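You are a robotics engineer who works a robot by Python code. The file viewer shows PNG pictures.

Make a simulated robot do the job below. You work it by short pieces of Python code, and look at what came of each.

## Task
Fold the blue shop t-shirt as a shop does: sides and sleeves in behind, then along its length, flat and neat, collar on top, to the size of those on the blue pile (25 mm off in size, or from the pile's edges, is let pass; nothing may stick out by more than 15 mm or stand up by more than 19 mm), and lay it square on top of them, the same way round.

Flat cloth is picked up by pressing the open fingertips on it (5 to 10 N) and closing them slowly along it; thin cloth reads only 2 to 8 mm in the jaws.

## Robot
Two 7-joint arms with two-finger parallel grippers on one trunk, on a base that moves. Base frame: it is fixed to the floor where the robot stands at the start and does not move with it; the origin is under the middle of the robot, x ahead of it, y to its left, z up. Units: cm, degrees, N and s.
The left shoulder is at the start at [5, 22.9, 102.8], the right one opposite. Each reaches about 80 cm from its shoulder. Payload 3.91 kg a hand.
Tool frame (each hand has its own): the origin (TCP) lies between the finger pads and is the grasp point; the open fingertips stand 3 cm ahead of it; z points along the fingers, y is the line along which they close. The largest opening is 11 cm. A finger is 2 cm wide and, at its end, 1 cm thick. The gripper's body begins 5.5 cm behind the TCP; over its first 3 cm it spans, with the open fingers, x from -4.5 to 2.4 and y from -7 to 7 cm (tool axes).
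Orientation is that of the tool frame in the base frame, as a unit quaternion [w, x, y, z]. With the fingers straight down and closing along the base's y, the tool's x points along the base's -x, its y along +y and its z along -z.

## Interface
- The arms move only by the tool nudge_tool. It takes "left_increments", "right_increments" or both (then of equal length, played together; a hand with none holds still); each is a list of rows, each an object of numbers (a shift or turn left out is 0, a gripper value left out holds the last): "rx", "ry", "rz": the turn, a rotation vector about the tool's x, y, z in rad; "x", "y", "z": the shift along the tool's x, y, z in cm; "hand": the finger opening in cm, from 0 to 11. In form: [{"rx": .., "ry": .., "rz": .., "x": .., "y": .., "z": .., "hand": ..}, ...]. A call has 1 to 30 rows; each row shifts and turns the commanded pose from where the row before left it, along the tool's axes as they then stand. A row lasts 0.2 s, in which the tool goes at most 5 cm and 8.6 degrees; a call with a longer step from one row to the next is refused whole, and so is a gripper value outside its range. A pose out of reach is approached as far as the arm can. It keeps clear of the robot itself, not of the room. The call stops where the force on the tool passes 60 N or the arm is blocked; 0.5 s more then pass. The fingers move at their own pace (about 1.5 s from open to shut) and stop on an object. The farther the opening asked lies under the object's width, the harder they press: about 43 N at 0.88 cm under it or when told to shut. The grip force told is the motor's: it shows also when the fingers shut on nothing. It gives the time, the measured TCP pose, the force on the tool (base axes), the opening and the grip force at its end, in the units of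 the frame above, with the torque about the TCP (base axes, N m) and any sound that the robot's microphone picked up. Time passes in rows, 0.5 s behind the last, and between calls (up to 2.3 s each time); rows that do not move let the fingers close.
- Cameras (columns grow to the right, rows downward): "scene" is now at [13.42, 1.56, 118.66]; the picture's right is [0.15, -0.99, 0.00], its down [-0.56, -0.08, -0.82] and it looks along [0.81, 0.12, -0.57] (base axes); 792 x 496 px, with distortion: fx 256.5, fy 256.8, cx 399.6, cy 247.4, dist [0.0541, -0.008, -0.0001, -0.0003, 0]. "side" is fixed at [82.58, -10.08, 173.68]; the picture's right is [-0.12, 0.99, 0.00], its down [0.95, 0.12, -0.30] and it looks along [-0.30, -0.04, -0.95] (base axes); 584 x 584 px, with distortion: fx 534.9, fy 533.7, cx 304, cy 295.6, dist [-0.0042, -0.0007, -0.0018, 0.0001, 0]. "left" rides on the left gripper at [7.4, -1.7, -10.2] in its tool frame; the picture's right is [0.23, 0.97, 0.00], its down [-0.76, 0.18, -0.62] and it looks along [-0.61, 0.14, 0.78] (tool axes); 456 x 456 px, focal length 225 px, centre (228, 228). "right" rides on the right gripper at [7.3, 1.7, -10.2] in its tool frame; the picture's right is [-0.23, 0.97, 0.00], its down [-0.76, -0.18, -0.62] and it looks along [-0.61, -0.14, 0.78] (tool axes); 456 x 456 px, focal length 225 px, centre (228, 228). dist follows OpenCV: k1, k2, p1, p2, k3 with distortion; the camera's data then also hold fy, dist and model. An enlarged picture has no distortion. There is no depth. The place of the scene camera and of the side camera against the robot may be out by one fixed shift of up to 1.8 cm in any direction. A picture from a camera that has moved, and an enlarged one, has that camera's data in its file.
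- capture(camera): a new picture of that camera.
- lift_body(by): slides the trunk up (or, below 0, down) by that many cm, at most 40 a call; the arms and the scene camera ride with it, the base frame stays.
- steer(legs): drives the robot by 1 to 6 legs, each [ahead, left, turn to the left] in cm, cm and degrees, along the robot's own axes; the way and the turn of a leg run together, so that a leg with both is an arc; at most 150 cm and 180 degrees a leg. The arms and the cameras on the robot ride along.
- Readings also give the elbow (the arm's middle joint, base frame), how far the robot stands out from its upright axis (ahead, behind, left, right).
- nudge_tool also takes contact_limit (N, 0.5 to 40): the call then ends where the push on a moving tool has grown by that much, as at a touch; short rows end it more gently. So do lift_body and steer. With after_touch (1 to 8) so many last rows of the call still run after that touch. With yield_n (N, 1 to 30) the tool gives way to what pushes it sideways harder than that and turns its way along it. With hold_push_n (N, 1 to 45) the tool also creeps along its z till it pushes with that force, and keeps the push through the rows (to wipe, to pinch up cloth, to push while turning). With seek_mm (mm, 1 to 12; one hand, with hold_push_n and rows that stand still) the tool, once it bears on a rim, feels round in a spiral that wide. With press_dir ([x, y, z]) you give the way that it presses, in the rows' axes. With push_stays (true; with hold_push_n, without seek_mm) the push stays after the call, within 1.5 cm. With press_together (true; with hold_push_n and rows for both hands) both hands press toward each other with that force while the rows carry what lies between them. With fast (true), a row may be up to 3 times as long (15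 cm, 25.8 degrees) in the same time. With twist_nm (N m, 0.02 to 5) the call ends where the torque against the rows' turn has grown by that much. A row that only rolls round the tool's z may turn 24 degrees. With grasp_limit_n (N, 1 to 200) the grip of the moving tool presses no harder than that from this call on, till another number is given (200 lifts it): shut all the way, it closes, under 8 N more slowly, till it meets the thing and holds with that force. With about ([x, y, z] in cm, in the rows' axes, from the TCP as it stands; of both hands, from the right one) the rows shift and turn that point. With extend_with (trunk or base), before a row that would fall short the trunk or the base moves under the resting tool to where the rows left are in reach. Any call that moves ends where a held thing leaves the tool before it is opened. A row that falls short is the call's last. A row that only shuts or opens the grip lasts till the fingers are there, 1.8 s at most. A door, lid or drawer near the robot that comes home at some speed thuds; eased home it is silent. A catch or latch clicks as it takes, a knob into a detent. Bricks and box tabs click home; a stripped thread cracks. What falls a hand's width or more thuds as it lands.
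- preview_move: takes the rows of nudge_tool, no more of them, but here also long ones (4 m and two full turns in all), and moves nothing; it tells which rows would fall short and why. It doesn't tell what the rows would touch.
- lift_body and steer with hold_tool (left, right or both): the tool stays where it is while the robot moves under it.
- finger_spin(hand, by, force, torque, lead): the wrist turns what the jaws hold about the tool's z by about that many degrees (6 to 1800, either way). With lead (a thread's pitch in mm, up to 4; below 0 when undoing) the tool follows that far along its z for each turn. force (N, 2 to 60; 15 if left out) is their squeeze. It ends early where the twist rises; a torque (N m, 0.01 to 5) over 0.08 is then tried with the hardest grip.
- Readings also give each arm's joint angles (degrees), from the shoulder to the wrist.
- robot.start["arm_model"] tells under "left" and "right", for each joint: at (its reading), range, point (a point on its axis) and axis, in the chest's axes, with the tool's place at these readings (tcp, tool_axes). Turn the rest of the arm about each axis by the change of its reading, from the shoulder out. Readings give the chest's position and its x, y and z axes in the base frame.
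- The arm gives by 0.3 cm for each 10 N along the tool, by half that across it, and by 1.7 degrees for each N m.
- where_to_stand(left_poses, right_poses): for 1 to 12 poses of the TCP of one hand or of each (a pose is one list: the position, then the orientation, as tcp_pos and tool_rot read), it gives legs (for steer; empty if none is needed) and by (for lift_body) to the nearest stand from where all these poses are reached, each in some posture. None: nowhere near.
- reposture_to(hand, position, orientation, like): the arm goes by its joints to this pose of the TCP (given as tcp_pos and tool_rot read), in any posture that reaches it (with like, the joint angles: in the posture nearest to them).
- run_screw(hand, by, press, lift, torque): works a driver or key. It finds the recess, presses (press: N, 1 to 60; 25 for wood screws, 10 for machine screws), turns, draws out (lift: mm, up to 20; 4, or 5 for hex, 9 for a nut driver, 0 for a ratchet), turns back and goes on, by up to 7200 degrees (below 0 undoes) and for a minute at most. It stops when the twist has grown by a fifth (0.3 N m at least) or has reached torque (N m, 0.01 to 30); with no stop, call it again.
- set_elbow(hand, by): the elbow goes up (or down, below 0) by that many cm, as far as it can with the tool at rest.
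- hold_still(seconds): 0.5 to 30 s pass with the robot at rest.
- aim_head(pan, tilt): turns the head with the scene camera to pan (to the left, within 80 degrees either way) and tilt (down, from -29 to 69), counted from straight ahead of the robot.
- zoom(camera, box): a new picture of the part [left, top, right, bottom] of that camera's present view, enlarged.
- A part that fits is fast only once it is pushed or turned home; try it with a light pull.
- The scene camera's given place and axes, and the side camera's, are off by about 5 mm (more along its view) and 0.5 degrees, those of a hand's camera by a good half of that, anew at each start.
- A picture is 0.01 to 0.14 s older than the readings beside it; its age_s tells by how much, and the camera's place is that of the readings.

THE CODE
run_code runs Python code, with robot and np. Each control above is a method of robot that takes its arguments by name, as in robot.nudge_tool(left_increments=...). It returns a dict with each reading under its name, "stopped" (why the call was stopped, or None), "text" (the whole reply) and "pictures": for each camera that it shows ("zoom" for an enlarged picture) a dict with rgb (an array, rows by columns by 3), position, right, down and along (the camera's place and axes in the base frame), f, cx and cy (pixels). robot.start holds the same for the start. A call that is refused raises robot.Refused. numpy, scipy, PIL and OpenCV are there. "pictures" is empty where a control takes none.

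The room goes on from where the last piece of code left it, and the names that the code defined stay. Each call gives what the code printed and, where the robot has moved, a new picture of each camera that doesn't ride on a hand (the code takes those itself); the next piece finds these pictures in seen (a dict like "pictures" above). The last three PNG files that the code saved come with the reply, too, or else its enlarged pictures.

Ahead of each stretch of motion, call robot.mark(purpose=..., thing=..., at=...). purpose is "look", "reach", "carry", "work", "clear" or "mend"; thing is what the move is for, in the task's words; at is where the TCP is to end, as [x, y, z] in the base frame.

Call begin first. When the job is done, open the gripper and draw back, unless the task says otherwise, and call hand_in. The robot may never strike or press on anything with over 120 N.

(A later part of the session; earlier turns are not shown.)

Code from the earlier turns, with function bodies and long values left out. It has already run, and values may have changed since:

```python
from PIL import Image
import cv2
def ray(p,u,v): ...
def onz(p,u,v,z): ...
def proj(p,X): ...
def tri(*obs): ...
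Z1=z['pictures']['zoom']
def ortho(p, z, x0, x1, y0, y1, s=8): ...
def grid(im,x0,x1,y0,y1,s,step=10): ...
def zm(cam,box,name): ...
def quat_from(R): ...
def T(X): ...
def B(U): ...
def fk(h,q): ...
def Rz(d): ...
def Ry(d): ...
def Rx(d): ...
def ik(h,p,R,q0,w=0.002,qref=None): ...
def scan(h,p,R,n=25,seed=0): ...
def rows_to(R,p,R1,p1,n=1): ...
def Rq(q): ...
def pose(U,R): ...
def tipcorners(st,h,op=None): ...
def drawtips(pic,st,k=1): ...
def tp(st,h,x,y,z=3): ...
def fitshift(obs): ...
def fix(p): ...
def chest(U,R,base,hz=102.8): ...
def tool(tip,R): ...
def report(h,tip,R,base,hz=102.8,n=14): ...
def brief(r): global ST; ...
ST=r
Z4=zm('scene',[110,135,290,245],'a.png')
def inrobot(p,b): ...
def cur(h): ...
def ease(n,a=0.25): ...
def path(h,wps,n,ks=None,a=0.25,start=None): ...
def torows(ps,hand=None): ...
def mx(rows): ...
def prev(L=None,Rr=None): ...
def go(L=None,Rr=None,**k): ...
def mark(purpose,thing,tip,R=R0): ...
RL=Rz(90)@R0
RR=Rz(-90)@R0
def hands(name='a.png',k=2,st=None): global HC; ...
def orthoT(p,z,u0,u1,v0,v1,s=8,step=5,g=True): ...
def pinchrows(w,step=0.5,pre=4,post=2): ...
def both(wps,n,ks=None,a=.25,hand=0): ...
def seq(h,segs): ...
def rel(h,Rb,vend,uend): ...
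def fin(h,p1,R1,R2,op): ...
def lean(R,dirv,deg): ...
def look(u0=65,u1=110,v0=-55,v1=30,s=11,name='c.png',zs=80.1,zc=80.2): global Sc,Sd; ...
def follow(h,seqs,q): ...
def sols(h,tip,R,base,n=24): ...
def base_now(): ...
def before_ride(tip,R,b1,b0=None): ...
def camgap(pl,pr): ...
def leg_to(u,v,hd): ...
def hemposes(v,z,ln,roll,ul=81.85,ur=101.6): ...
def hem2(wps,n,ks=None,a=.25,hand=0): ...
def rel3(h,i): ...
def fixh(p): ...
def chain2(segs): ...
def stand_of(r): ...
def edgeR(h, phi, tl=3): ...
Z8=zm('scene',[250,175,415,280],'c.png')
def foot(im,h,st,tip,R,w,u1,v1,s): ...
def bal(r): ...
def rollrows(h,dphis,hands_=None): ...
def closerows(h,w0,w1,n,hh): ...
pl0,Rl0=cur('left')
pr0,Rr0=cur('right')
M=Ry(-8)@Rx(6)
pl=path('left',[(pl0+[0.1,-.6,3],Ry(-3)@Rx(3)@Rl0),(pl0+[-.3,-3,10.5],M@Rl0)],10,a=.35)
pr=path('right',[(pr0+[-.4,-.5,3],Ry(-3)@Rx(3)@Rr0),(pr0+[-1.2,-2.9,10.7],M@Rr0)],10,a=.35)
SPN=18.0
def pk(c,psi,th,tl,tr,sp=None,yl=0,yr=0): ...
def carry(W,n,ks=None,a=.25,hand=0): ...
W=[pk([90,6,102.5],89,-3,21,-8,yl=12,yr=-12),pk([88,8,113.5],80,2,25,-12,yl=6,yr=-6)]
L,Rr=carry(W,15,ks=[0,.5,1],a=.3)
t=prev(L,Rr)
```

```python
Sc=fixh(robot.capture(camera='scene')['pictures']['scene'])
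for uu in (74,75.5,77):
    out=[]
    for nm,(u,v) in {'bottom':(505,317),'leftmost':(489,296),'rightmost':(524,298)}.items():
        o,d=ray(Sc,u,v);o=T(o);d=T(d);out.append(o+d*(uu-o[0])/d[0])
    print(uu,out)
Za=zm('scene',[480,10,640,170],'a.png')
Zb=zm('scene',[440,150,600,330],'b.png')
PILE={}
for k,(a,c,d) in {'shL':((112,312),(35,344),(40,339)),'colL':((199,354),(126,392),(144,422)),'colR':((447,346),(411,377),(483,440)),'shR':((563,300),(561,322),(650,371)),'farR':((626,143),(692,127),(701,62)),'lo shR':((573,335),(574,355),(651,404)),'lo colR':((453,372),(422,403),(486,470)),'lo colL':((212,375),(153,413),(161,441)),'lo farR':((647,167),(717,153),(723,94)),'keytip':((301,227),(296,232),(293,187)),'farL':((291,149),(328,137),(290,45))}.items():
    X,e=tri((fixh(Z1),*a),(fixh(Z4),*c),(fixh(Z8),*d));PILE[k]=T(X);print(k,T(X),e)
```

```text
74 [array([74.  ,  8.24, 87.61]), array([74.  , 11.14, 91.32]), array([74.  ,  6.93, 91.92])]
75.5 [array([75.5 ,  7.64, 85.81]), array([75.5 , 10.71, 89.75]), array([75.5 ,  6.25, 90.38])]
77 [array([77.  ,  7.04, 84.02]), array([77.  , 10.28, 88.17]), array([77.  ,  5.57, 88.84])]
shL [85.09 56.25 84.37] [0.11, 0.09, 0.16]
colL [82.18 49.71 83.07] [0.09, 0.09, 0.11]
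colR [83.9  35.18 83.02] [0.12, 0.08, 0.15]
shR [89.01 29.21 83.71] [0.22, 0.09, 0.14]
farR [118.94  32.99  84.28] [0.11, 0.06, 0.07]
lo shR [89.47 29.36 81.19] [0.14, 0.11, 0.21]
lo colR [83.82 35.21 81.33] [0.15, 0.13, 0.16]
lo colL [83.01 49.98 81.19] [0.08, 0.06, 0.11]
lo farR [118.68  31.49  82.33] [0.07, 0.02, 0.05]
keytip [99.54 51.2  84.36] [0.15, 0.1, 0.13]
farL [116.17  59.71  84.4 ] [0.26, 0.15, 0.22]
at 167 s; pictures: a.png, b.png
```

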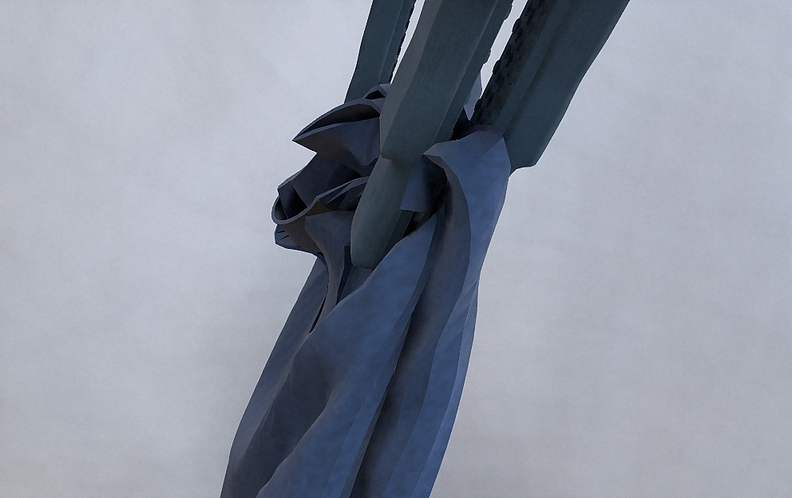

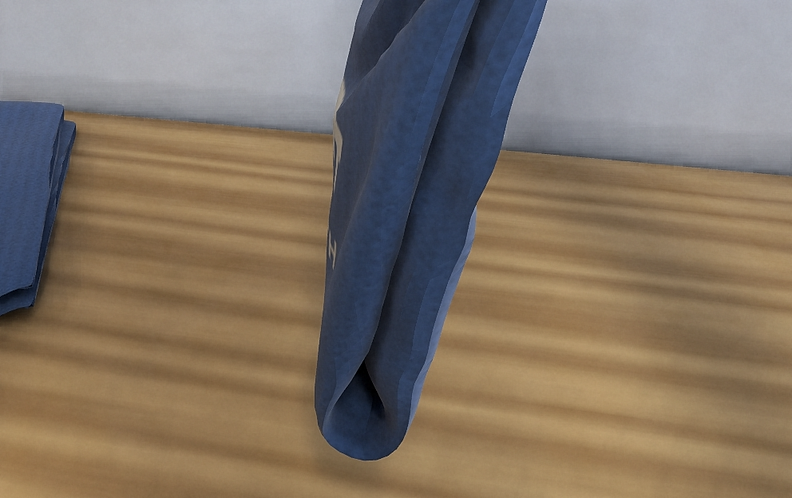

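```python
PA=5.7
def ab(a,b,z): return Rz(PA)@np.array([a,b,z],float)
def toab(U): return Rz(-PA)@np.asarray(U,float)
mark('carry','folded blue t-shirt, to the blue pile',ab(121,43,114),Ry(-80)@RL)
r=robot.steer(legs=[leg_to(36.6,21.2,12)]);brief(r)
def plan_far(a,z,th,tl,tr,n=30):
    W=[pk([89,22,116],52,24,18,2),pk([97,36,116.5],18,52,8,14),pk(ab(a-7,34,115.5),PA,th-10,tl+2,tr),pk(ab(a,34,z),PA,th,tl,tr)]
    return carry(W,n,ks=[0,.28,.58,.85,1],a=.2)
for a,z,th,tl,tr in ((122,113.5,88,0,18),(121,113.5,86,0,18),(120,113.5,84,2,18)):
    L,Rr=plan_far(a,z,th,tl,tr);print(a);t=prev(L,Rr)
```

```text
t 168.0 stopped: None | base u,v,head 36.7 21.6 11.8 chest z 102.83 out [61.0, 30.0, 30.0, 36.0]
  left tip [79.69, 15.59, 113.5] z-ax [0.43, 0.01, -0.9] y-ax [-0.05, -1.0, -0.03] open 0.7 grip 29.8 F [0.2, -0.1, -0.9] elbow [58.0, 42.0, 125.0] q [138.2, -10.2, -89.3, 63.1, -66.5, 92.7, 60.5]
  right tip [97.47, 12.63, 113.45] z-ax [0.21, -0.02, -0.98] y-ax [0.26, 0.96, 0.04] open 0.75 grip 11.3 F [-0.3, 0.0, -0.1] elbow [72.0, -2.0, 120.0] q [124.7, 17.9, -93.2, 43.0, -80.9, 110.2, -127.8]
  >> stops so far: 2
camgap 6.4 span 17.5..18.2
122
L 30 (np.float64(3.18), np.float64(6.0))
R 30 (np.float64(2.63), np.float64(5.5))
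every row is in reach
camgap 6.4 span 17.5..18.2
121
L 30 (np.float64(3.18), np.float64(6.0))
R 30 (np.float64(2.45), np.float64(5.5))
every row is in reach
camgap 6.4 span 17.5..18.2
120
L 30 (np.float64(3.18), np.float64(6.0))
R 30 (np.float64(2.29), np.float64(5.5))
every row is in reach
at 168 s; pictures: scene, side
```

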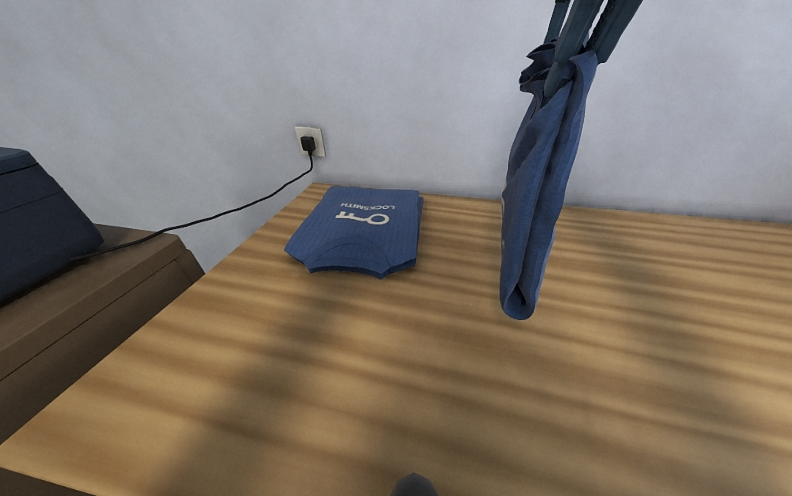

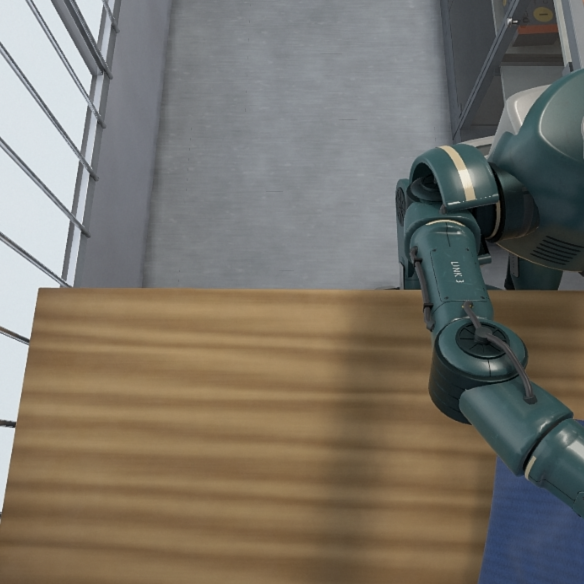

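```python
L,Rr=plan_far(121.5,114.5,87,0,18);t=prev(L,Rr)
if 'every row' in t:
    r=go(L,Rr)
    hands()
    Za=zm('scene',[270,90,470,290],'b.png')
```

```text
camgap 6.4 span 17.5..18.2
L 30 (np.float64(3.18), np.float64(6.0))
R 30 (np.float64(2.54), np.float64(5.5))
every row is in reach
t 176.8 stopped: None | base u,v,head 36.7 21.6 11.8 chest z 102.83 out [86.0, 30.0, 33.0, 30.0]
  left tip [116.59, 54.87, 114.47] z-ax [0.99, 0.09, -0.06] y-ax [-0.06, -0.0, -1.0] open 0.65 grip 27.6 F [0.1, 0.5, -0.3] elbow [65.0, 55.0, 110.0] q [104.4, 10.9, -97.5, 30.3, -124.5, 18.3, -45.1]
  right tip [118.47, 36.92, 114.38] z-ax [0.91, 0.4, -0.05] y-ax [0.05, 0.0, 1.0] open 0.73 grip 11.0 F [0.1, -0.2, -1.0] elbow [74.0, 11.0, 110.0] q [104.2, -5.2, -98.6, 22.2, -128.3, 19.6, -37.0]
  >> left joints allow a turn about the tool's z of: [150.0, -250.0] | right joints allow a turn about the tool's z of: [230.0, -140.0] | stops so far: 2
at 177 s; pictures: scene, side, a.png, b.png
```

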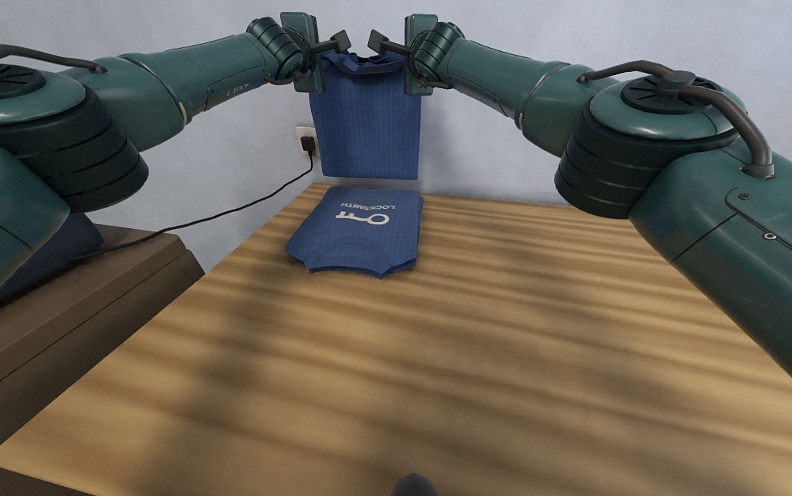

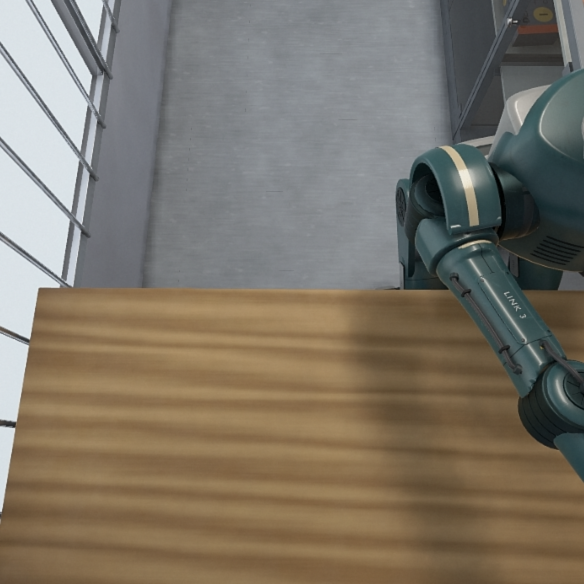

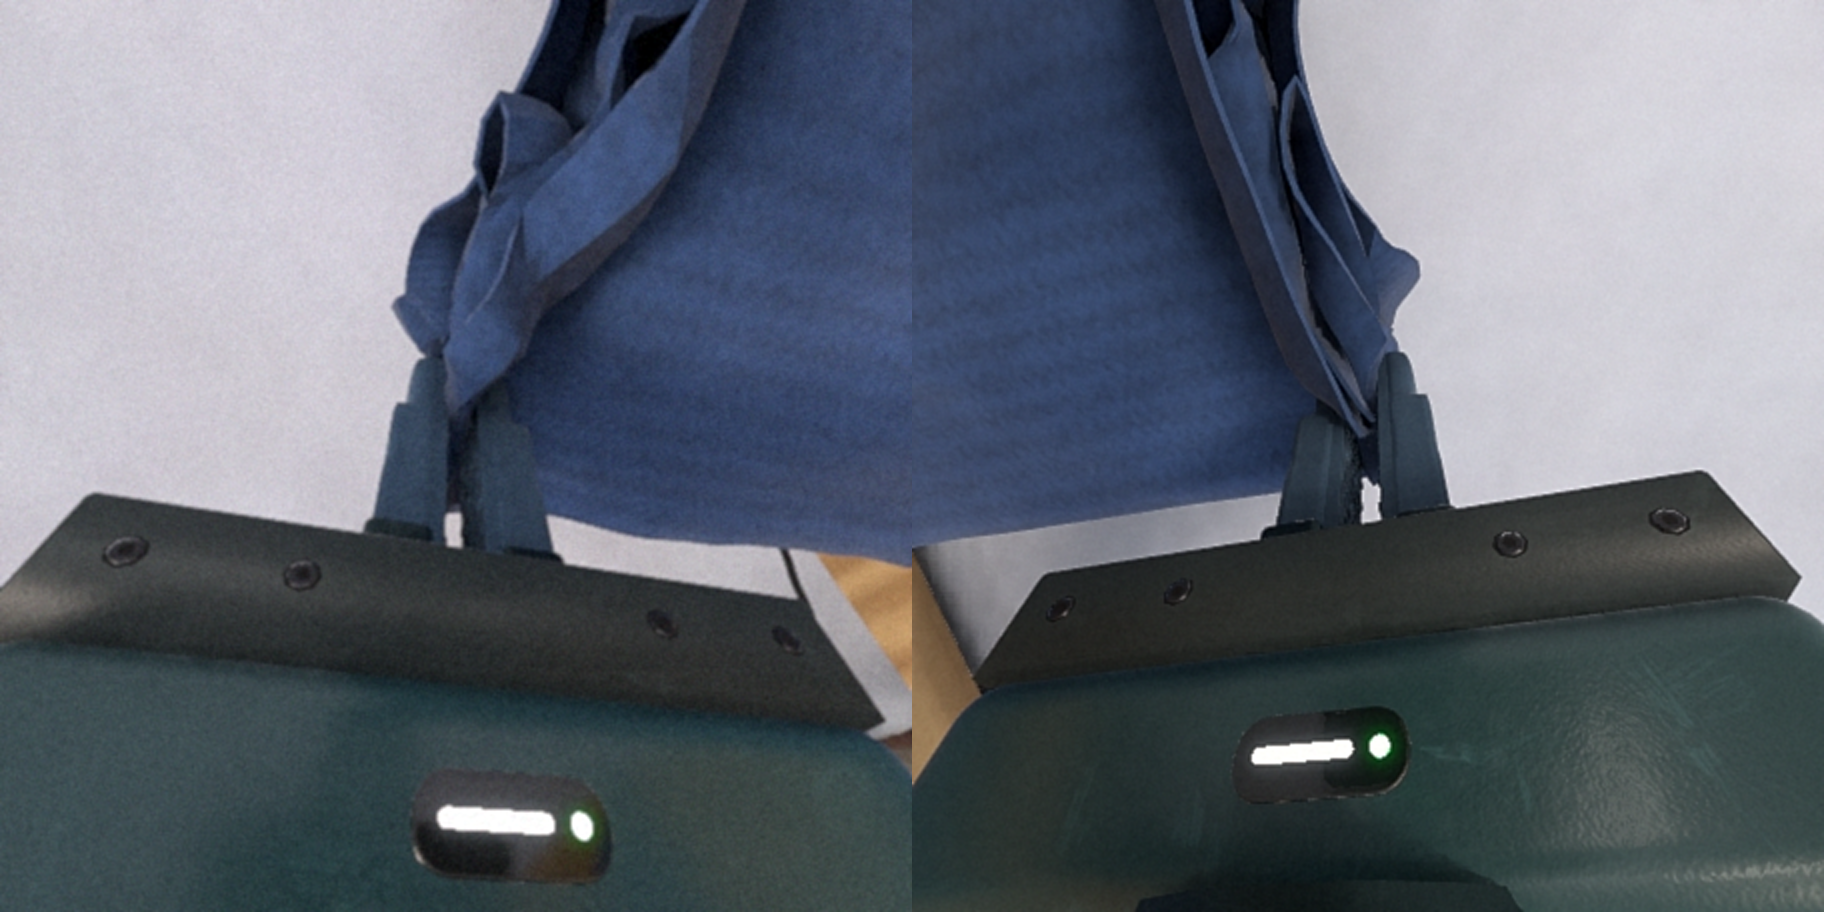

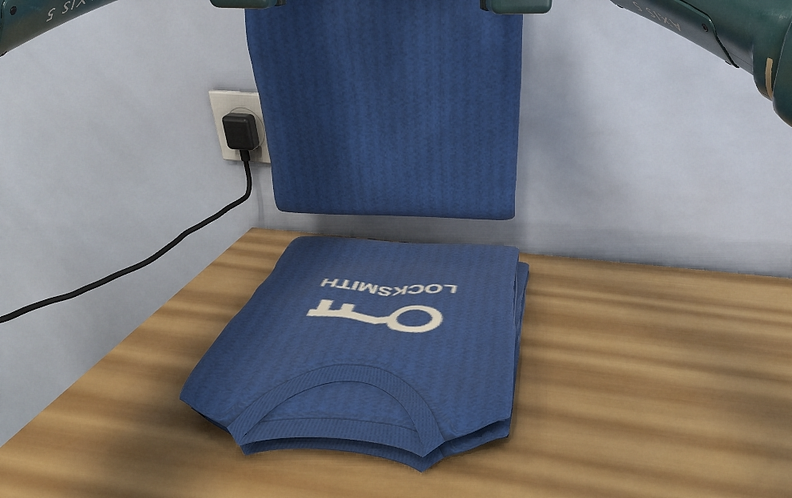

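```python
Za=zm('scene',[295,140,445,235],'b.png')
hands()
def on_a(p,u,v,a):
    o,d=ray(p,u,v);o=toab(T(o));d=toab(T(d));return o+d*(a-o[0])/d[0]
print(ST['t'])
im=Za['rgb'].copy()
for k in('farR','farL','shR','shL'):
    uv=proj(fixh(Za),B(PILE[k]))[0];cv2.circle(im,(int(uv[0]),int(uv[1])),3,(255,0,0),1)
Image.fromarray(im).save('b.png')
```

```text
176.8
at 177 s; pictures: a.png, b.png
```

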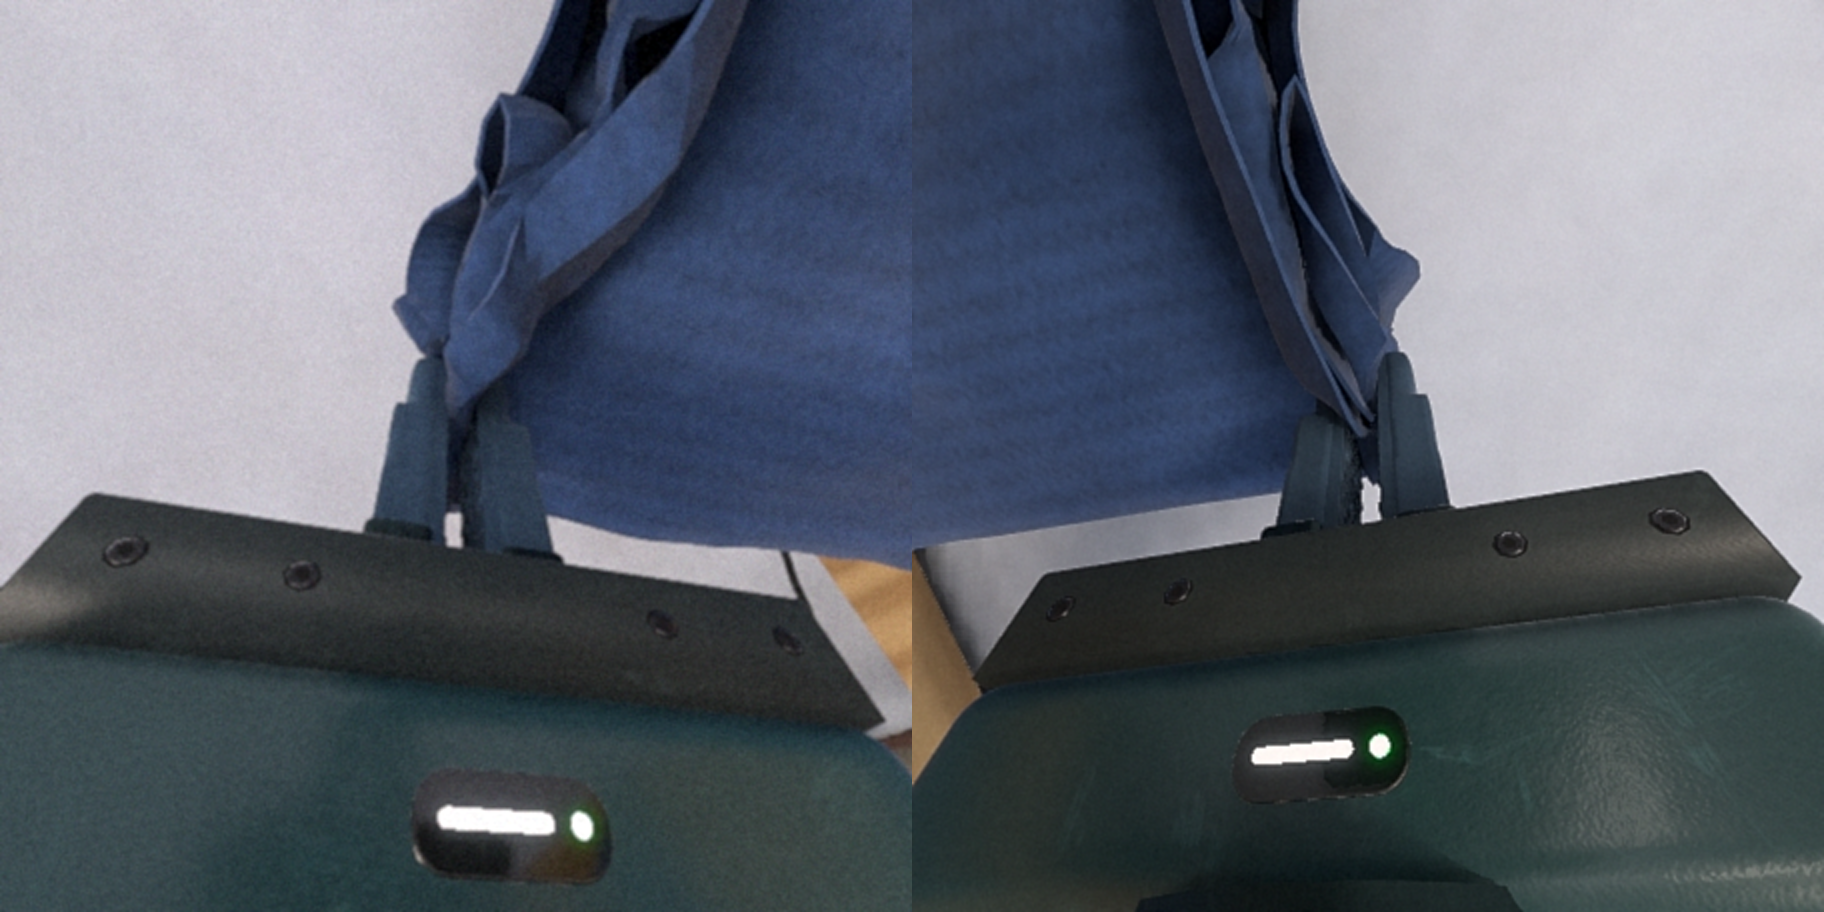

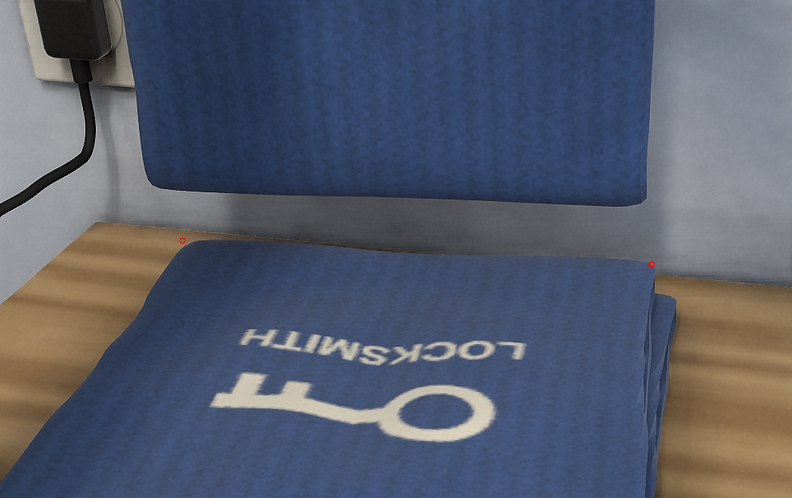

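```python
for a in (120,121.5,123):
    print(a,[on_a(fixh(Za),u,v,a) for u,v in ((150,185),(645,203),(400,199),(137,100),(651,100))])
```

```text
120 [array([120.  ,  48.54,  88.33]), array([120.  ,  21.47,  88.53]), array([120.  ,  34.66,  88.16]), array([120.  ,  48.37,  93.  ]), array([120. ,  21.4,  94. ])]
121.5 [array([121.5 ,  49.18,  87.69]), array([121.5 ,  21.52,  87.89]), array([121.5 ,  35.  ,  87.51]), array([121.5 ,  49.01,  92.46]), array([121.5 ,  21.45,  93.48])]
123 [array([123.  ,  49.82,  87.04]), array([123.  ,  21.57,  87.25]), array([123.  ,  35.34,  86.86]), array([123.  ,  49.65,  91.91]), array([123.  ,  21.5 ,  92.96])]
at 177 s; pictures: none, as the robot has not moved
```

```python
BC=32.95
W=[pk(ab(121.3,BC,111.4),PA,86,0,18),pk(ab(118,BC,108.2),PA,83,2,18),pk(ab(111,BC,102.4),PA,76,6,17),pk(ab(106.5,BC,98.2),PA,72,8,17)]
L,Rr=carry(W,18,a=.25);t=prev(L,Rr)
if 'every row' in t:
    mark('carry','folded blue t-shirt, onto the blue pile',*pk(ab(95.3,BC,86.4),PA,58,14,16)[0])
    r=go(L,Rr)
    hands()
    Za=zm('scene',[270,140,450,290],'b.png')
```

```text
camgap 6.5 span 18.0..18.1
L 18 (np.float64(1.83), np.float64(1.5))
R 18 (np.float64(1.82), np.float64(1.3))
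every row is in reach
t 181.1 stopped: None | base u,v,head 36.7 21.6 11.8 chest z 102.74 out [71.0, 30.0, 50.0, 38.0]
  left tip [101.99, 52.19, 98.2] z-ax [0.95, -0.04, -0.3] y-ax [-0.3, -0.03, -0.95] open 0.65 grip 28.6 F [0.2, 0.3, -0.4] elbow [56.0, 69.0, 106.0] q [99.3, 43.8, -99.2, 92.3, -147.1, 35.8, -17.4]
  right tip [103.53, 34.42, 98.26] z-ax [0.88, 0.38, -0.3] y-ax [0.31, 0.04, 0.95] open 0.73 grip 10.9 F [0.1, -0.3, 0.0] elbow [77.0, -3.0, 108.0] q [100.3, 20.4, -100.1, 89.0, -153.2, 55.5, 0.6]
  >> left joints allow a turn about the tool's z of: [200.0, -260.0] | right joints allow a turn about the tool's z of: [190.0, -220.0] | stops so far: 2
at 181 s; pictures: scene, side, a.png, b.png
```

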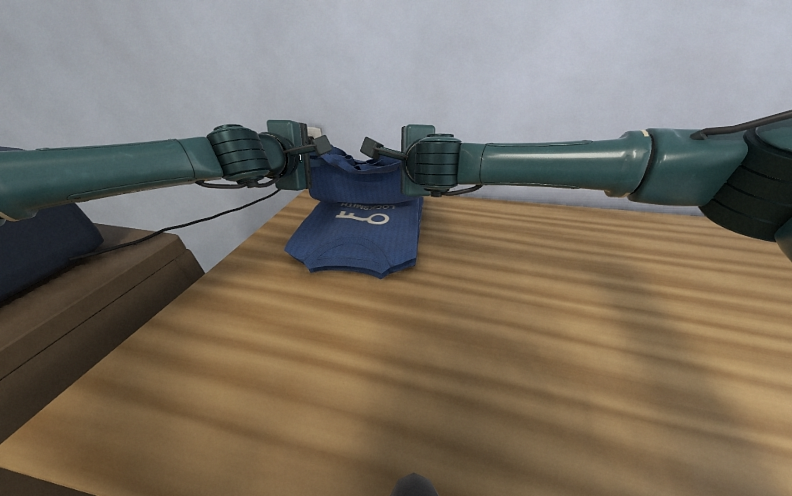

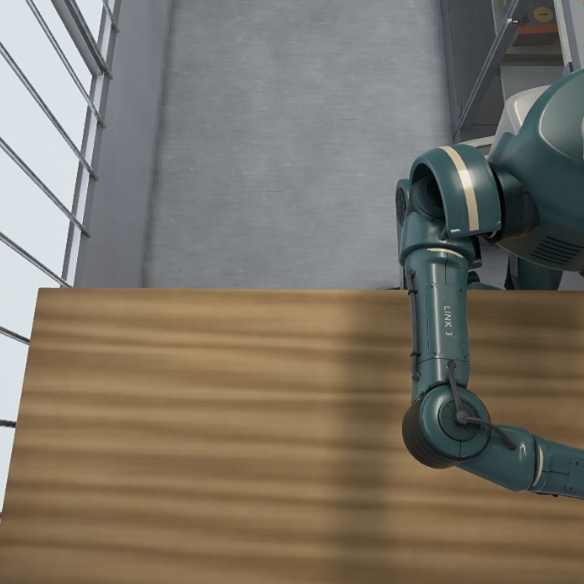

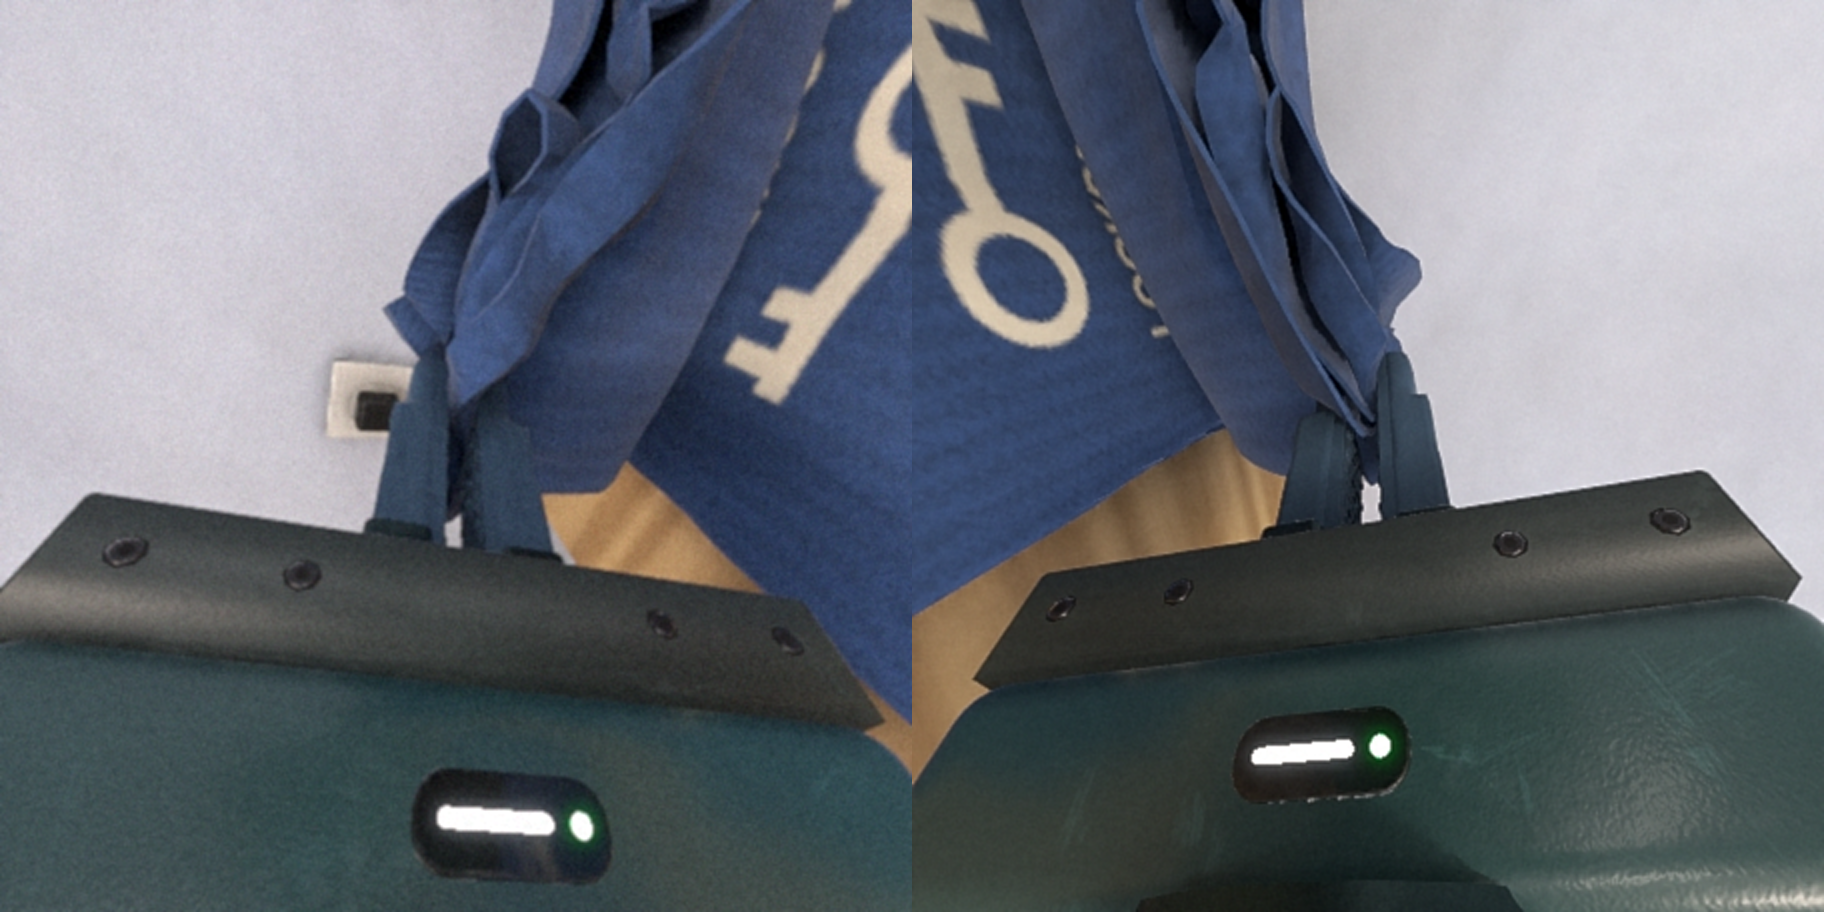

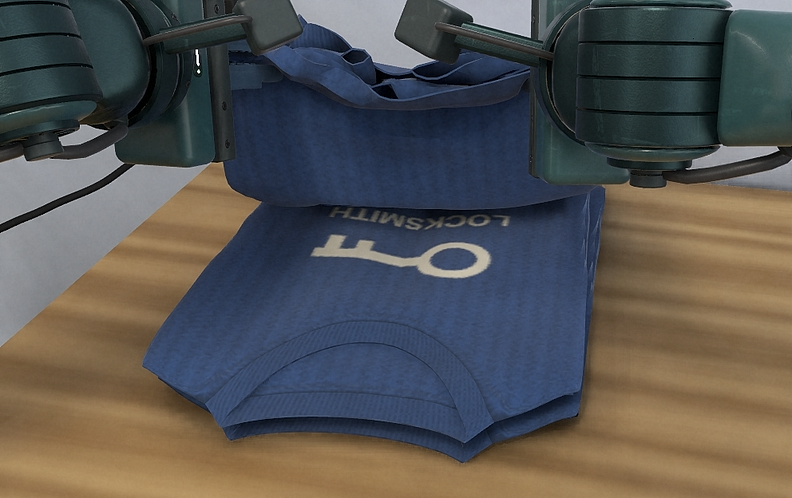

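```python
brief(ST)
print(cur('left'),cur('right'))
p=robot.capture(camera='scene')
from PIL import Image
Image.fromarray(p['pictures']['scene']['rgb']).save('s.png')
hands()
```

```text
t 181.1 stopped: None | base u,v,head 36.7 21.6 11.8 chest z 102.74 out [71.0, 30.0, 50.0, 38.0]
  left tip [101.99, 52.19, 98.2] z-ax [0.95, -0.04, -0.3] y-ax [-0.3, -0.03, -0.95] open 0.65 grip 28.6 F [0.2, 0.3, -0.4] elbow [56.0, 69.0, 106.0] q [99.3, 43.8, -99.2, 92.3, -147.1, 35.8, -17.4]
  right tip [103.53, 34.42, 98.26] z-ax [0.88, 0.38, -0.3] y-ax [0.31, 0.04, 0.95] open 0.73 grip 10.9 F [0.1, -0.3, 0.0] elbow [77.0, -3.0, 108.0] q [100.3, 20.4, -100.1, 89.0, -153.2, 55.5, 0.6]
  >> left joints allow a turn about the tool's z of: [200.0, -260.0] | right joints allow a turn about the tool's z of: [190.0, -220.0] | stops so far: 2
(array([101.99,  52.19,  98.2 ]), array([[-0.03, -0.3 ,  0.95],
       [-1.  , -0.03, -0.04],
       [ 0.05, -0.95, -0.3 ]])) (array([103.53,  34.42,  98.26]), array([[-0.37,  0.31,  0.88],
       [ 0.93,  0.04,  0.38],
       [ 0.09,  0.95, -0.3 ]]))
at 181 s; pictures: s.png, a.png
```

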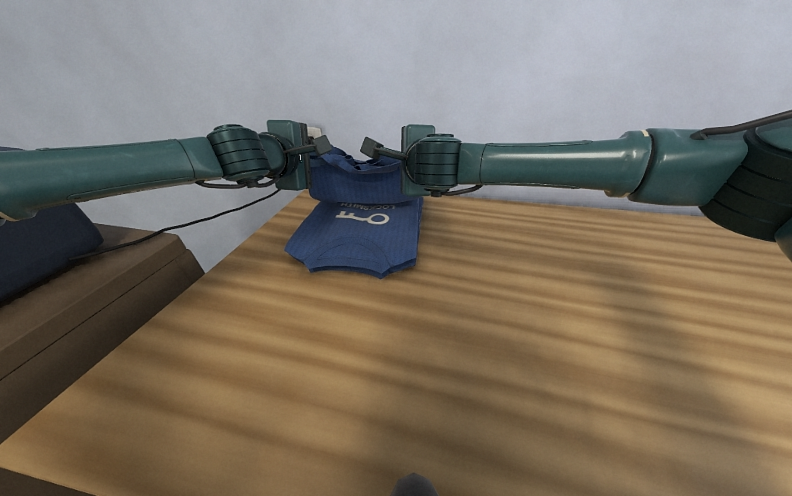

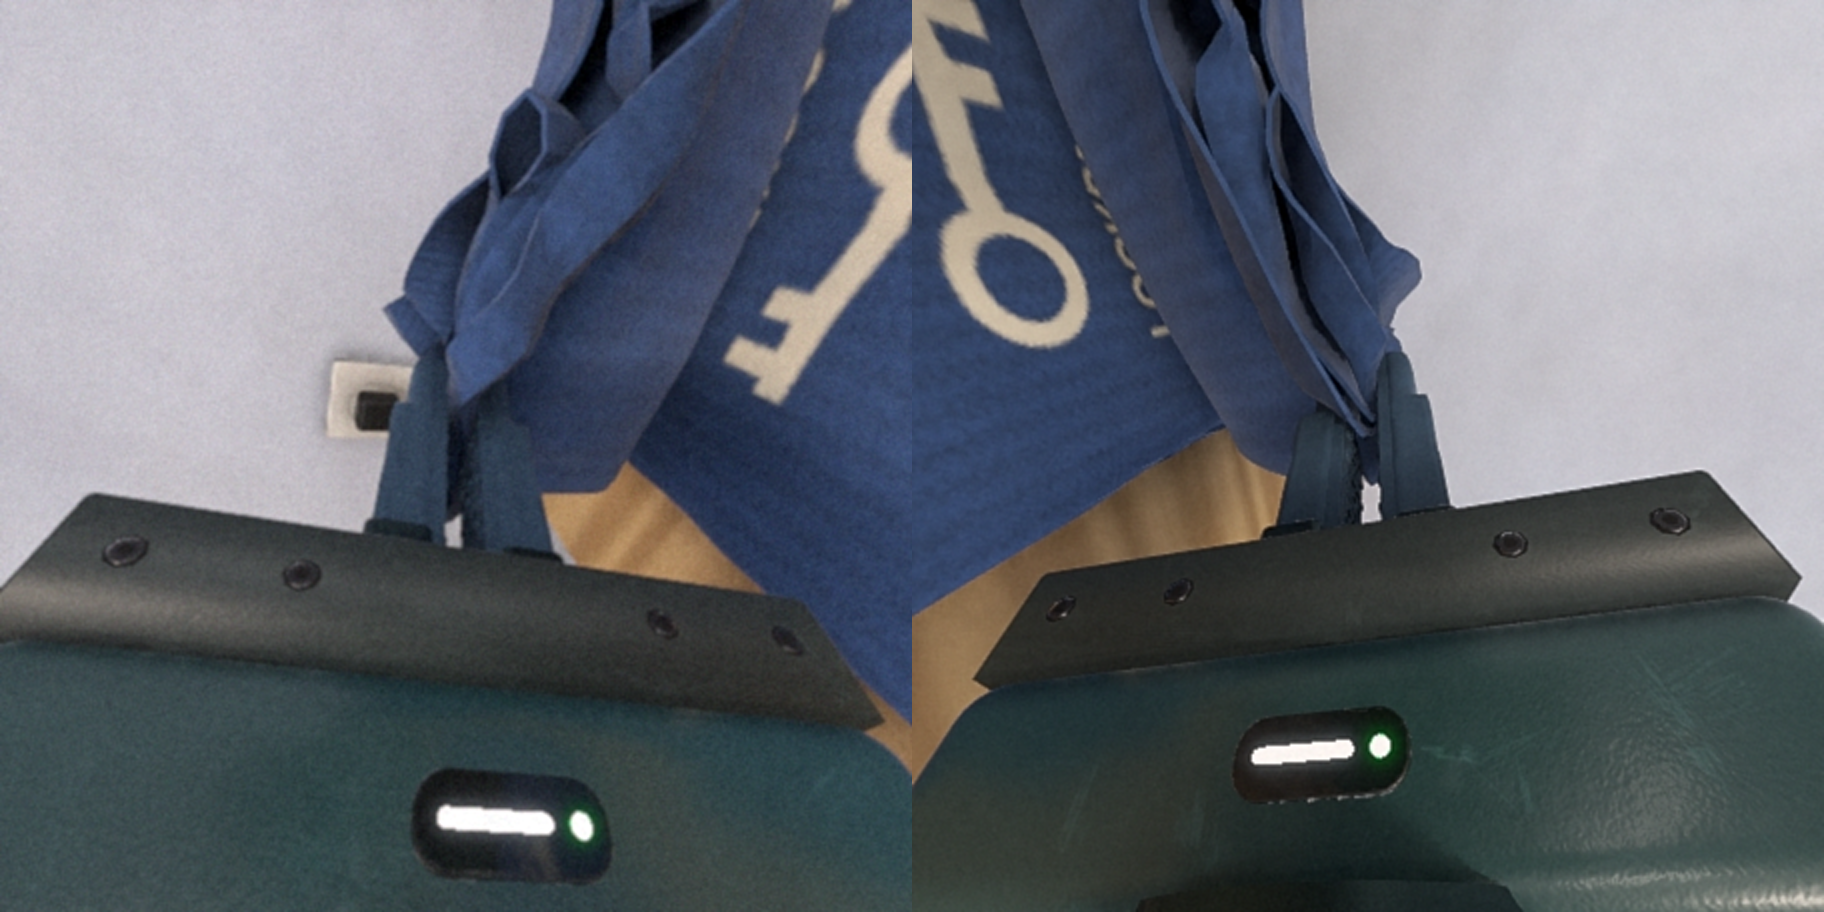

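```python
Z=zm('scene',[270,110,460,290],'z.png')
print(Z['rgb'].shape, Z['position'])
```

```text
(498, 792, 3) [ 46.41  29.6  117.98]
at 181 s; pictures: z.png
```

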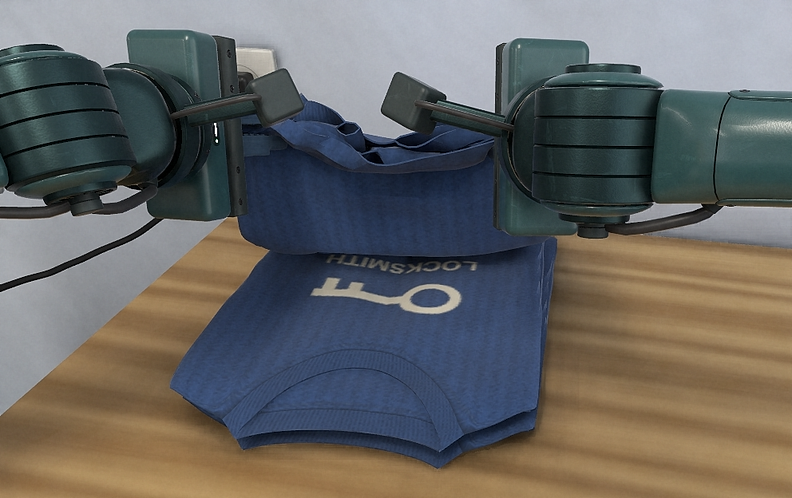

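```python
Zf=fixh(Z)
for nm,(x,y) in dict(Lbot=(243,238),Rbot=(545,243),mid=(400,255)).items():
    print(nm,[np.round(on_a(Zf,x,y,a),1).tolist() for a in (105,107,109,111)])
for nm,(x,y,z) in dict(shL=(170,388,83.8),shR=(538,410,83.8),ctL=(235,437,83),ctR=(442,455,83),farR=(556,238,84.4),eL=(268,254,84.4),eR=(550,262,84.2)).items():
    print(nm,np.round(toab(T(onz(Zf,x,y,z))),1))
for c,pts in dict(left=[(612,490),(628,462),(545,492)],right=[(1284-912,476),(1250-912,455),(1226-912,428)]).items():
    for x,y in pts:
        print(c,[np.round(toab(T(onz(HC[c],x/2,y/2,z))),1).tolist() for z in (84.4,86,88)])
W=[pk(ab(102.0,BC,94.0),PA,67,10,17),pk(ab(95.3,BC,86.4),PA,58,14,16)]
L,Rr=carry(W,12)
t=prev(L,Rr)
```

```text
Lbot [[105.0, 46.3, 89.2], [107.0, 47.3, 88.2], [109.0, 48.4, 87.1], [111.0, 49.4, 86.0]]
Rbot [[105.0, 20.4, 90.2], [107.0, 20.5, 89.2], [109.0, 20.5, 88.1], [111.0, 20.5, 87.1]]
mid [[105.0, 32.7, 88.4], [107.0, 33.2, 87.3], [109.0, 33.7, 86.2], [111.0, 34.2, 85.1]]
shL [90.9 47.7 83.8]
shR [91.3 20.  83.8]
ctL [87.  41.3 83. ]
ctR [86.8 26.3 83. ]
farR [117.5  19.6  84.4]
eL [111.1  47.3  84.4]
eR [112.8  20.   84.2]
left [[110.9, 49.7, 84.4], [109.5, 48.6, 86.0], [107.8, 47.3, 88.0]]
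left [[110.8, 47.5, 84.4], [109.4, 46.7, 86.0], [107.7, 45.5, 88.0]]
left [[116.5, 54.1, 84.4], [114.7, 52.6, 86.0], [112.4, 50.9, 88.0]]
right [[118.2, 15.2, 84.4], [116.2, 16.1, 86.0], [113.7, 17.3, 88.0]]
right [[115.4, 18.2, 84.4], [113.6, 18.9, 86.0], [111.4, 19.8, 88.0]]
right [[114.1, 20.6, 84.4], [112.4, 21.1, 86.0], [110.3, 21.8, 88.0]]
camgap 7.8 span 17.8..18.0
L 12 (np.float64(1.75), np.float64(1.8))
R 12 (np.float64(1.75), np.float64(1.6))
every row is in reach
at 181 s; pictures: scene, side
```

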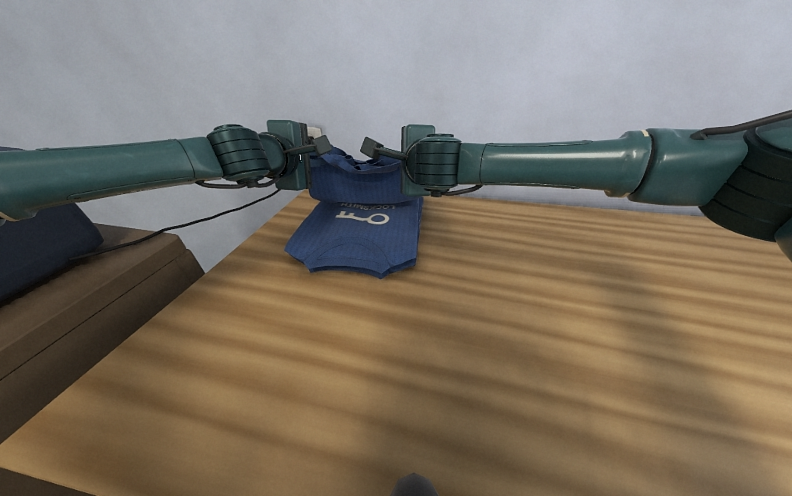

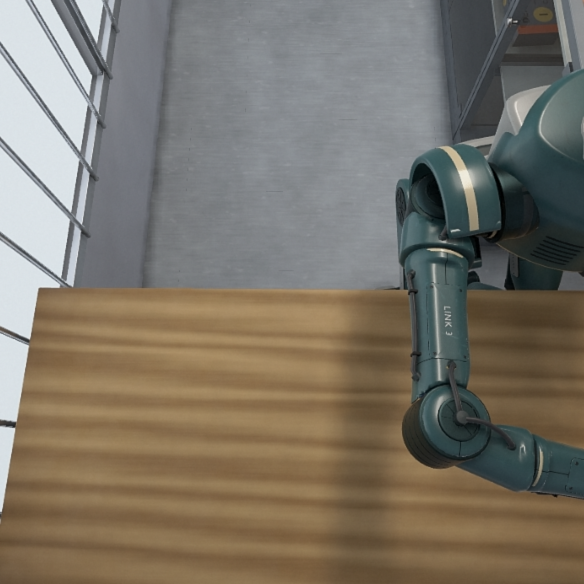

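```python
W=[pk(ab(102.3,BC,94.0),PA,67,10,17),pk(ab(95.8,BC,86.6),PA,58,14,16)]
L,Rr=carry(W,12)
mark('carry','blue t-shirt onto the blue pile',W[-1][1][0],W[-1][1][1])
r=go(L,Rr)
hands()
Z=zm('scene',[260,150,460,300],'z.png')
```

```text
camgap 7.8 span 17.8..18.0
t 184.2 stopped: None | base u,v,head 36.7 21.6 11.8 chest z 102.71 out [60.0, 30.0, 55.0, 39.0]
  left tip [91.12, 51.26, 86.63] z-ax [0.84, -0.15, -0.51] y-ax [-0.53, -0.05, -0.85] open 0.65 grip 28.2 F [0.4, 0.2, 0.0] elbow [50.0, 73.0, 104.0] q [94.7, 57.4, -104.8, 111.9, -143.0, 35.9, -18.4]
  right tip [93.0, 33.34, 86.68] z-ax [0.78, 0.35, -0.51] y-ax [0.53, 0.05, 0.85] open 0.73 grip 10.1 F [0.5, -0.2, 0.0] elbow [77.0, -4.0, 104.0] q [93.9, 22.4, -103.2, 107.1, -151.6, 68.2, 11.6]
  >> left joints allow a turn about the tool's z of: [190.0, -280.0] | right joints allow a turn about the tool's z of: [180.0, -230.0] | stops so far: 2
at 185 s; pictures: scene, side, a.png, z.png
```

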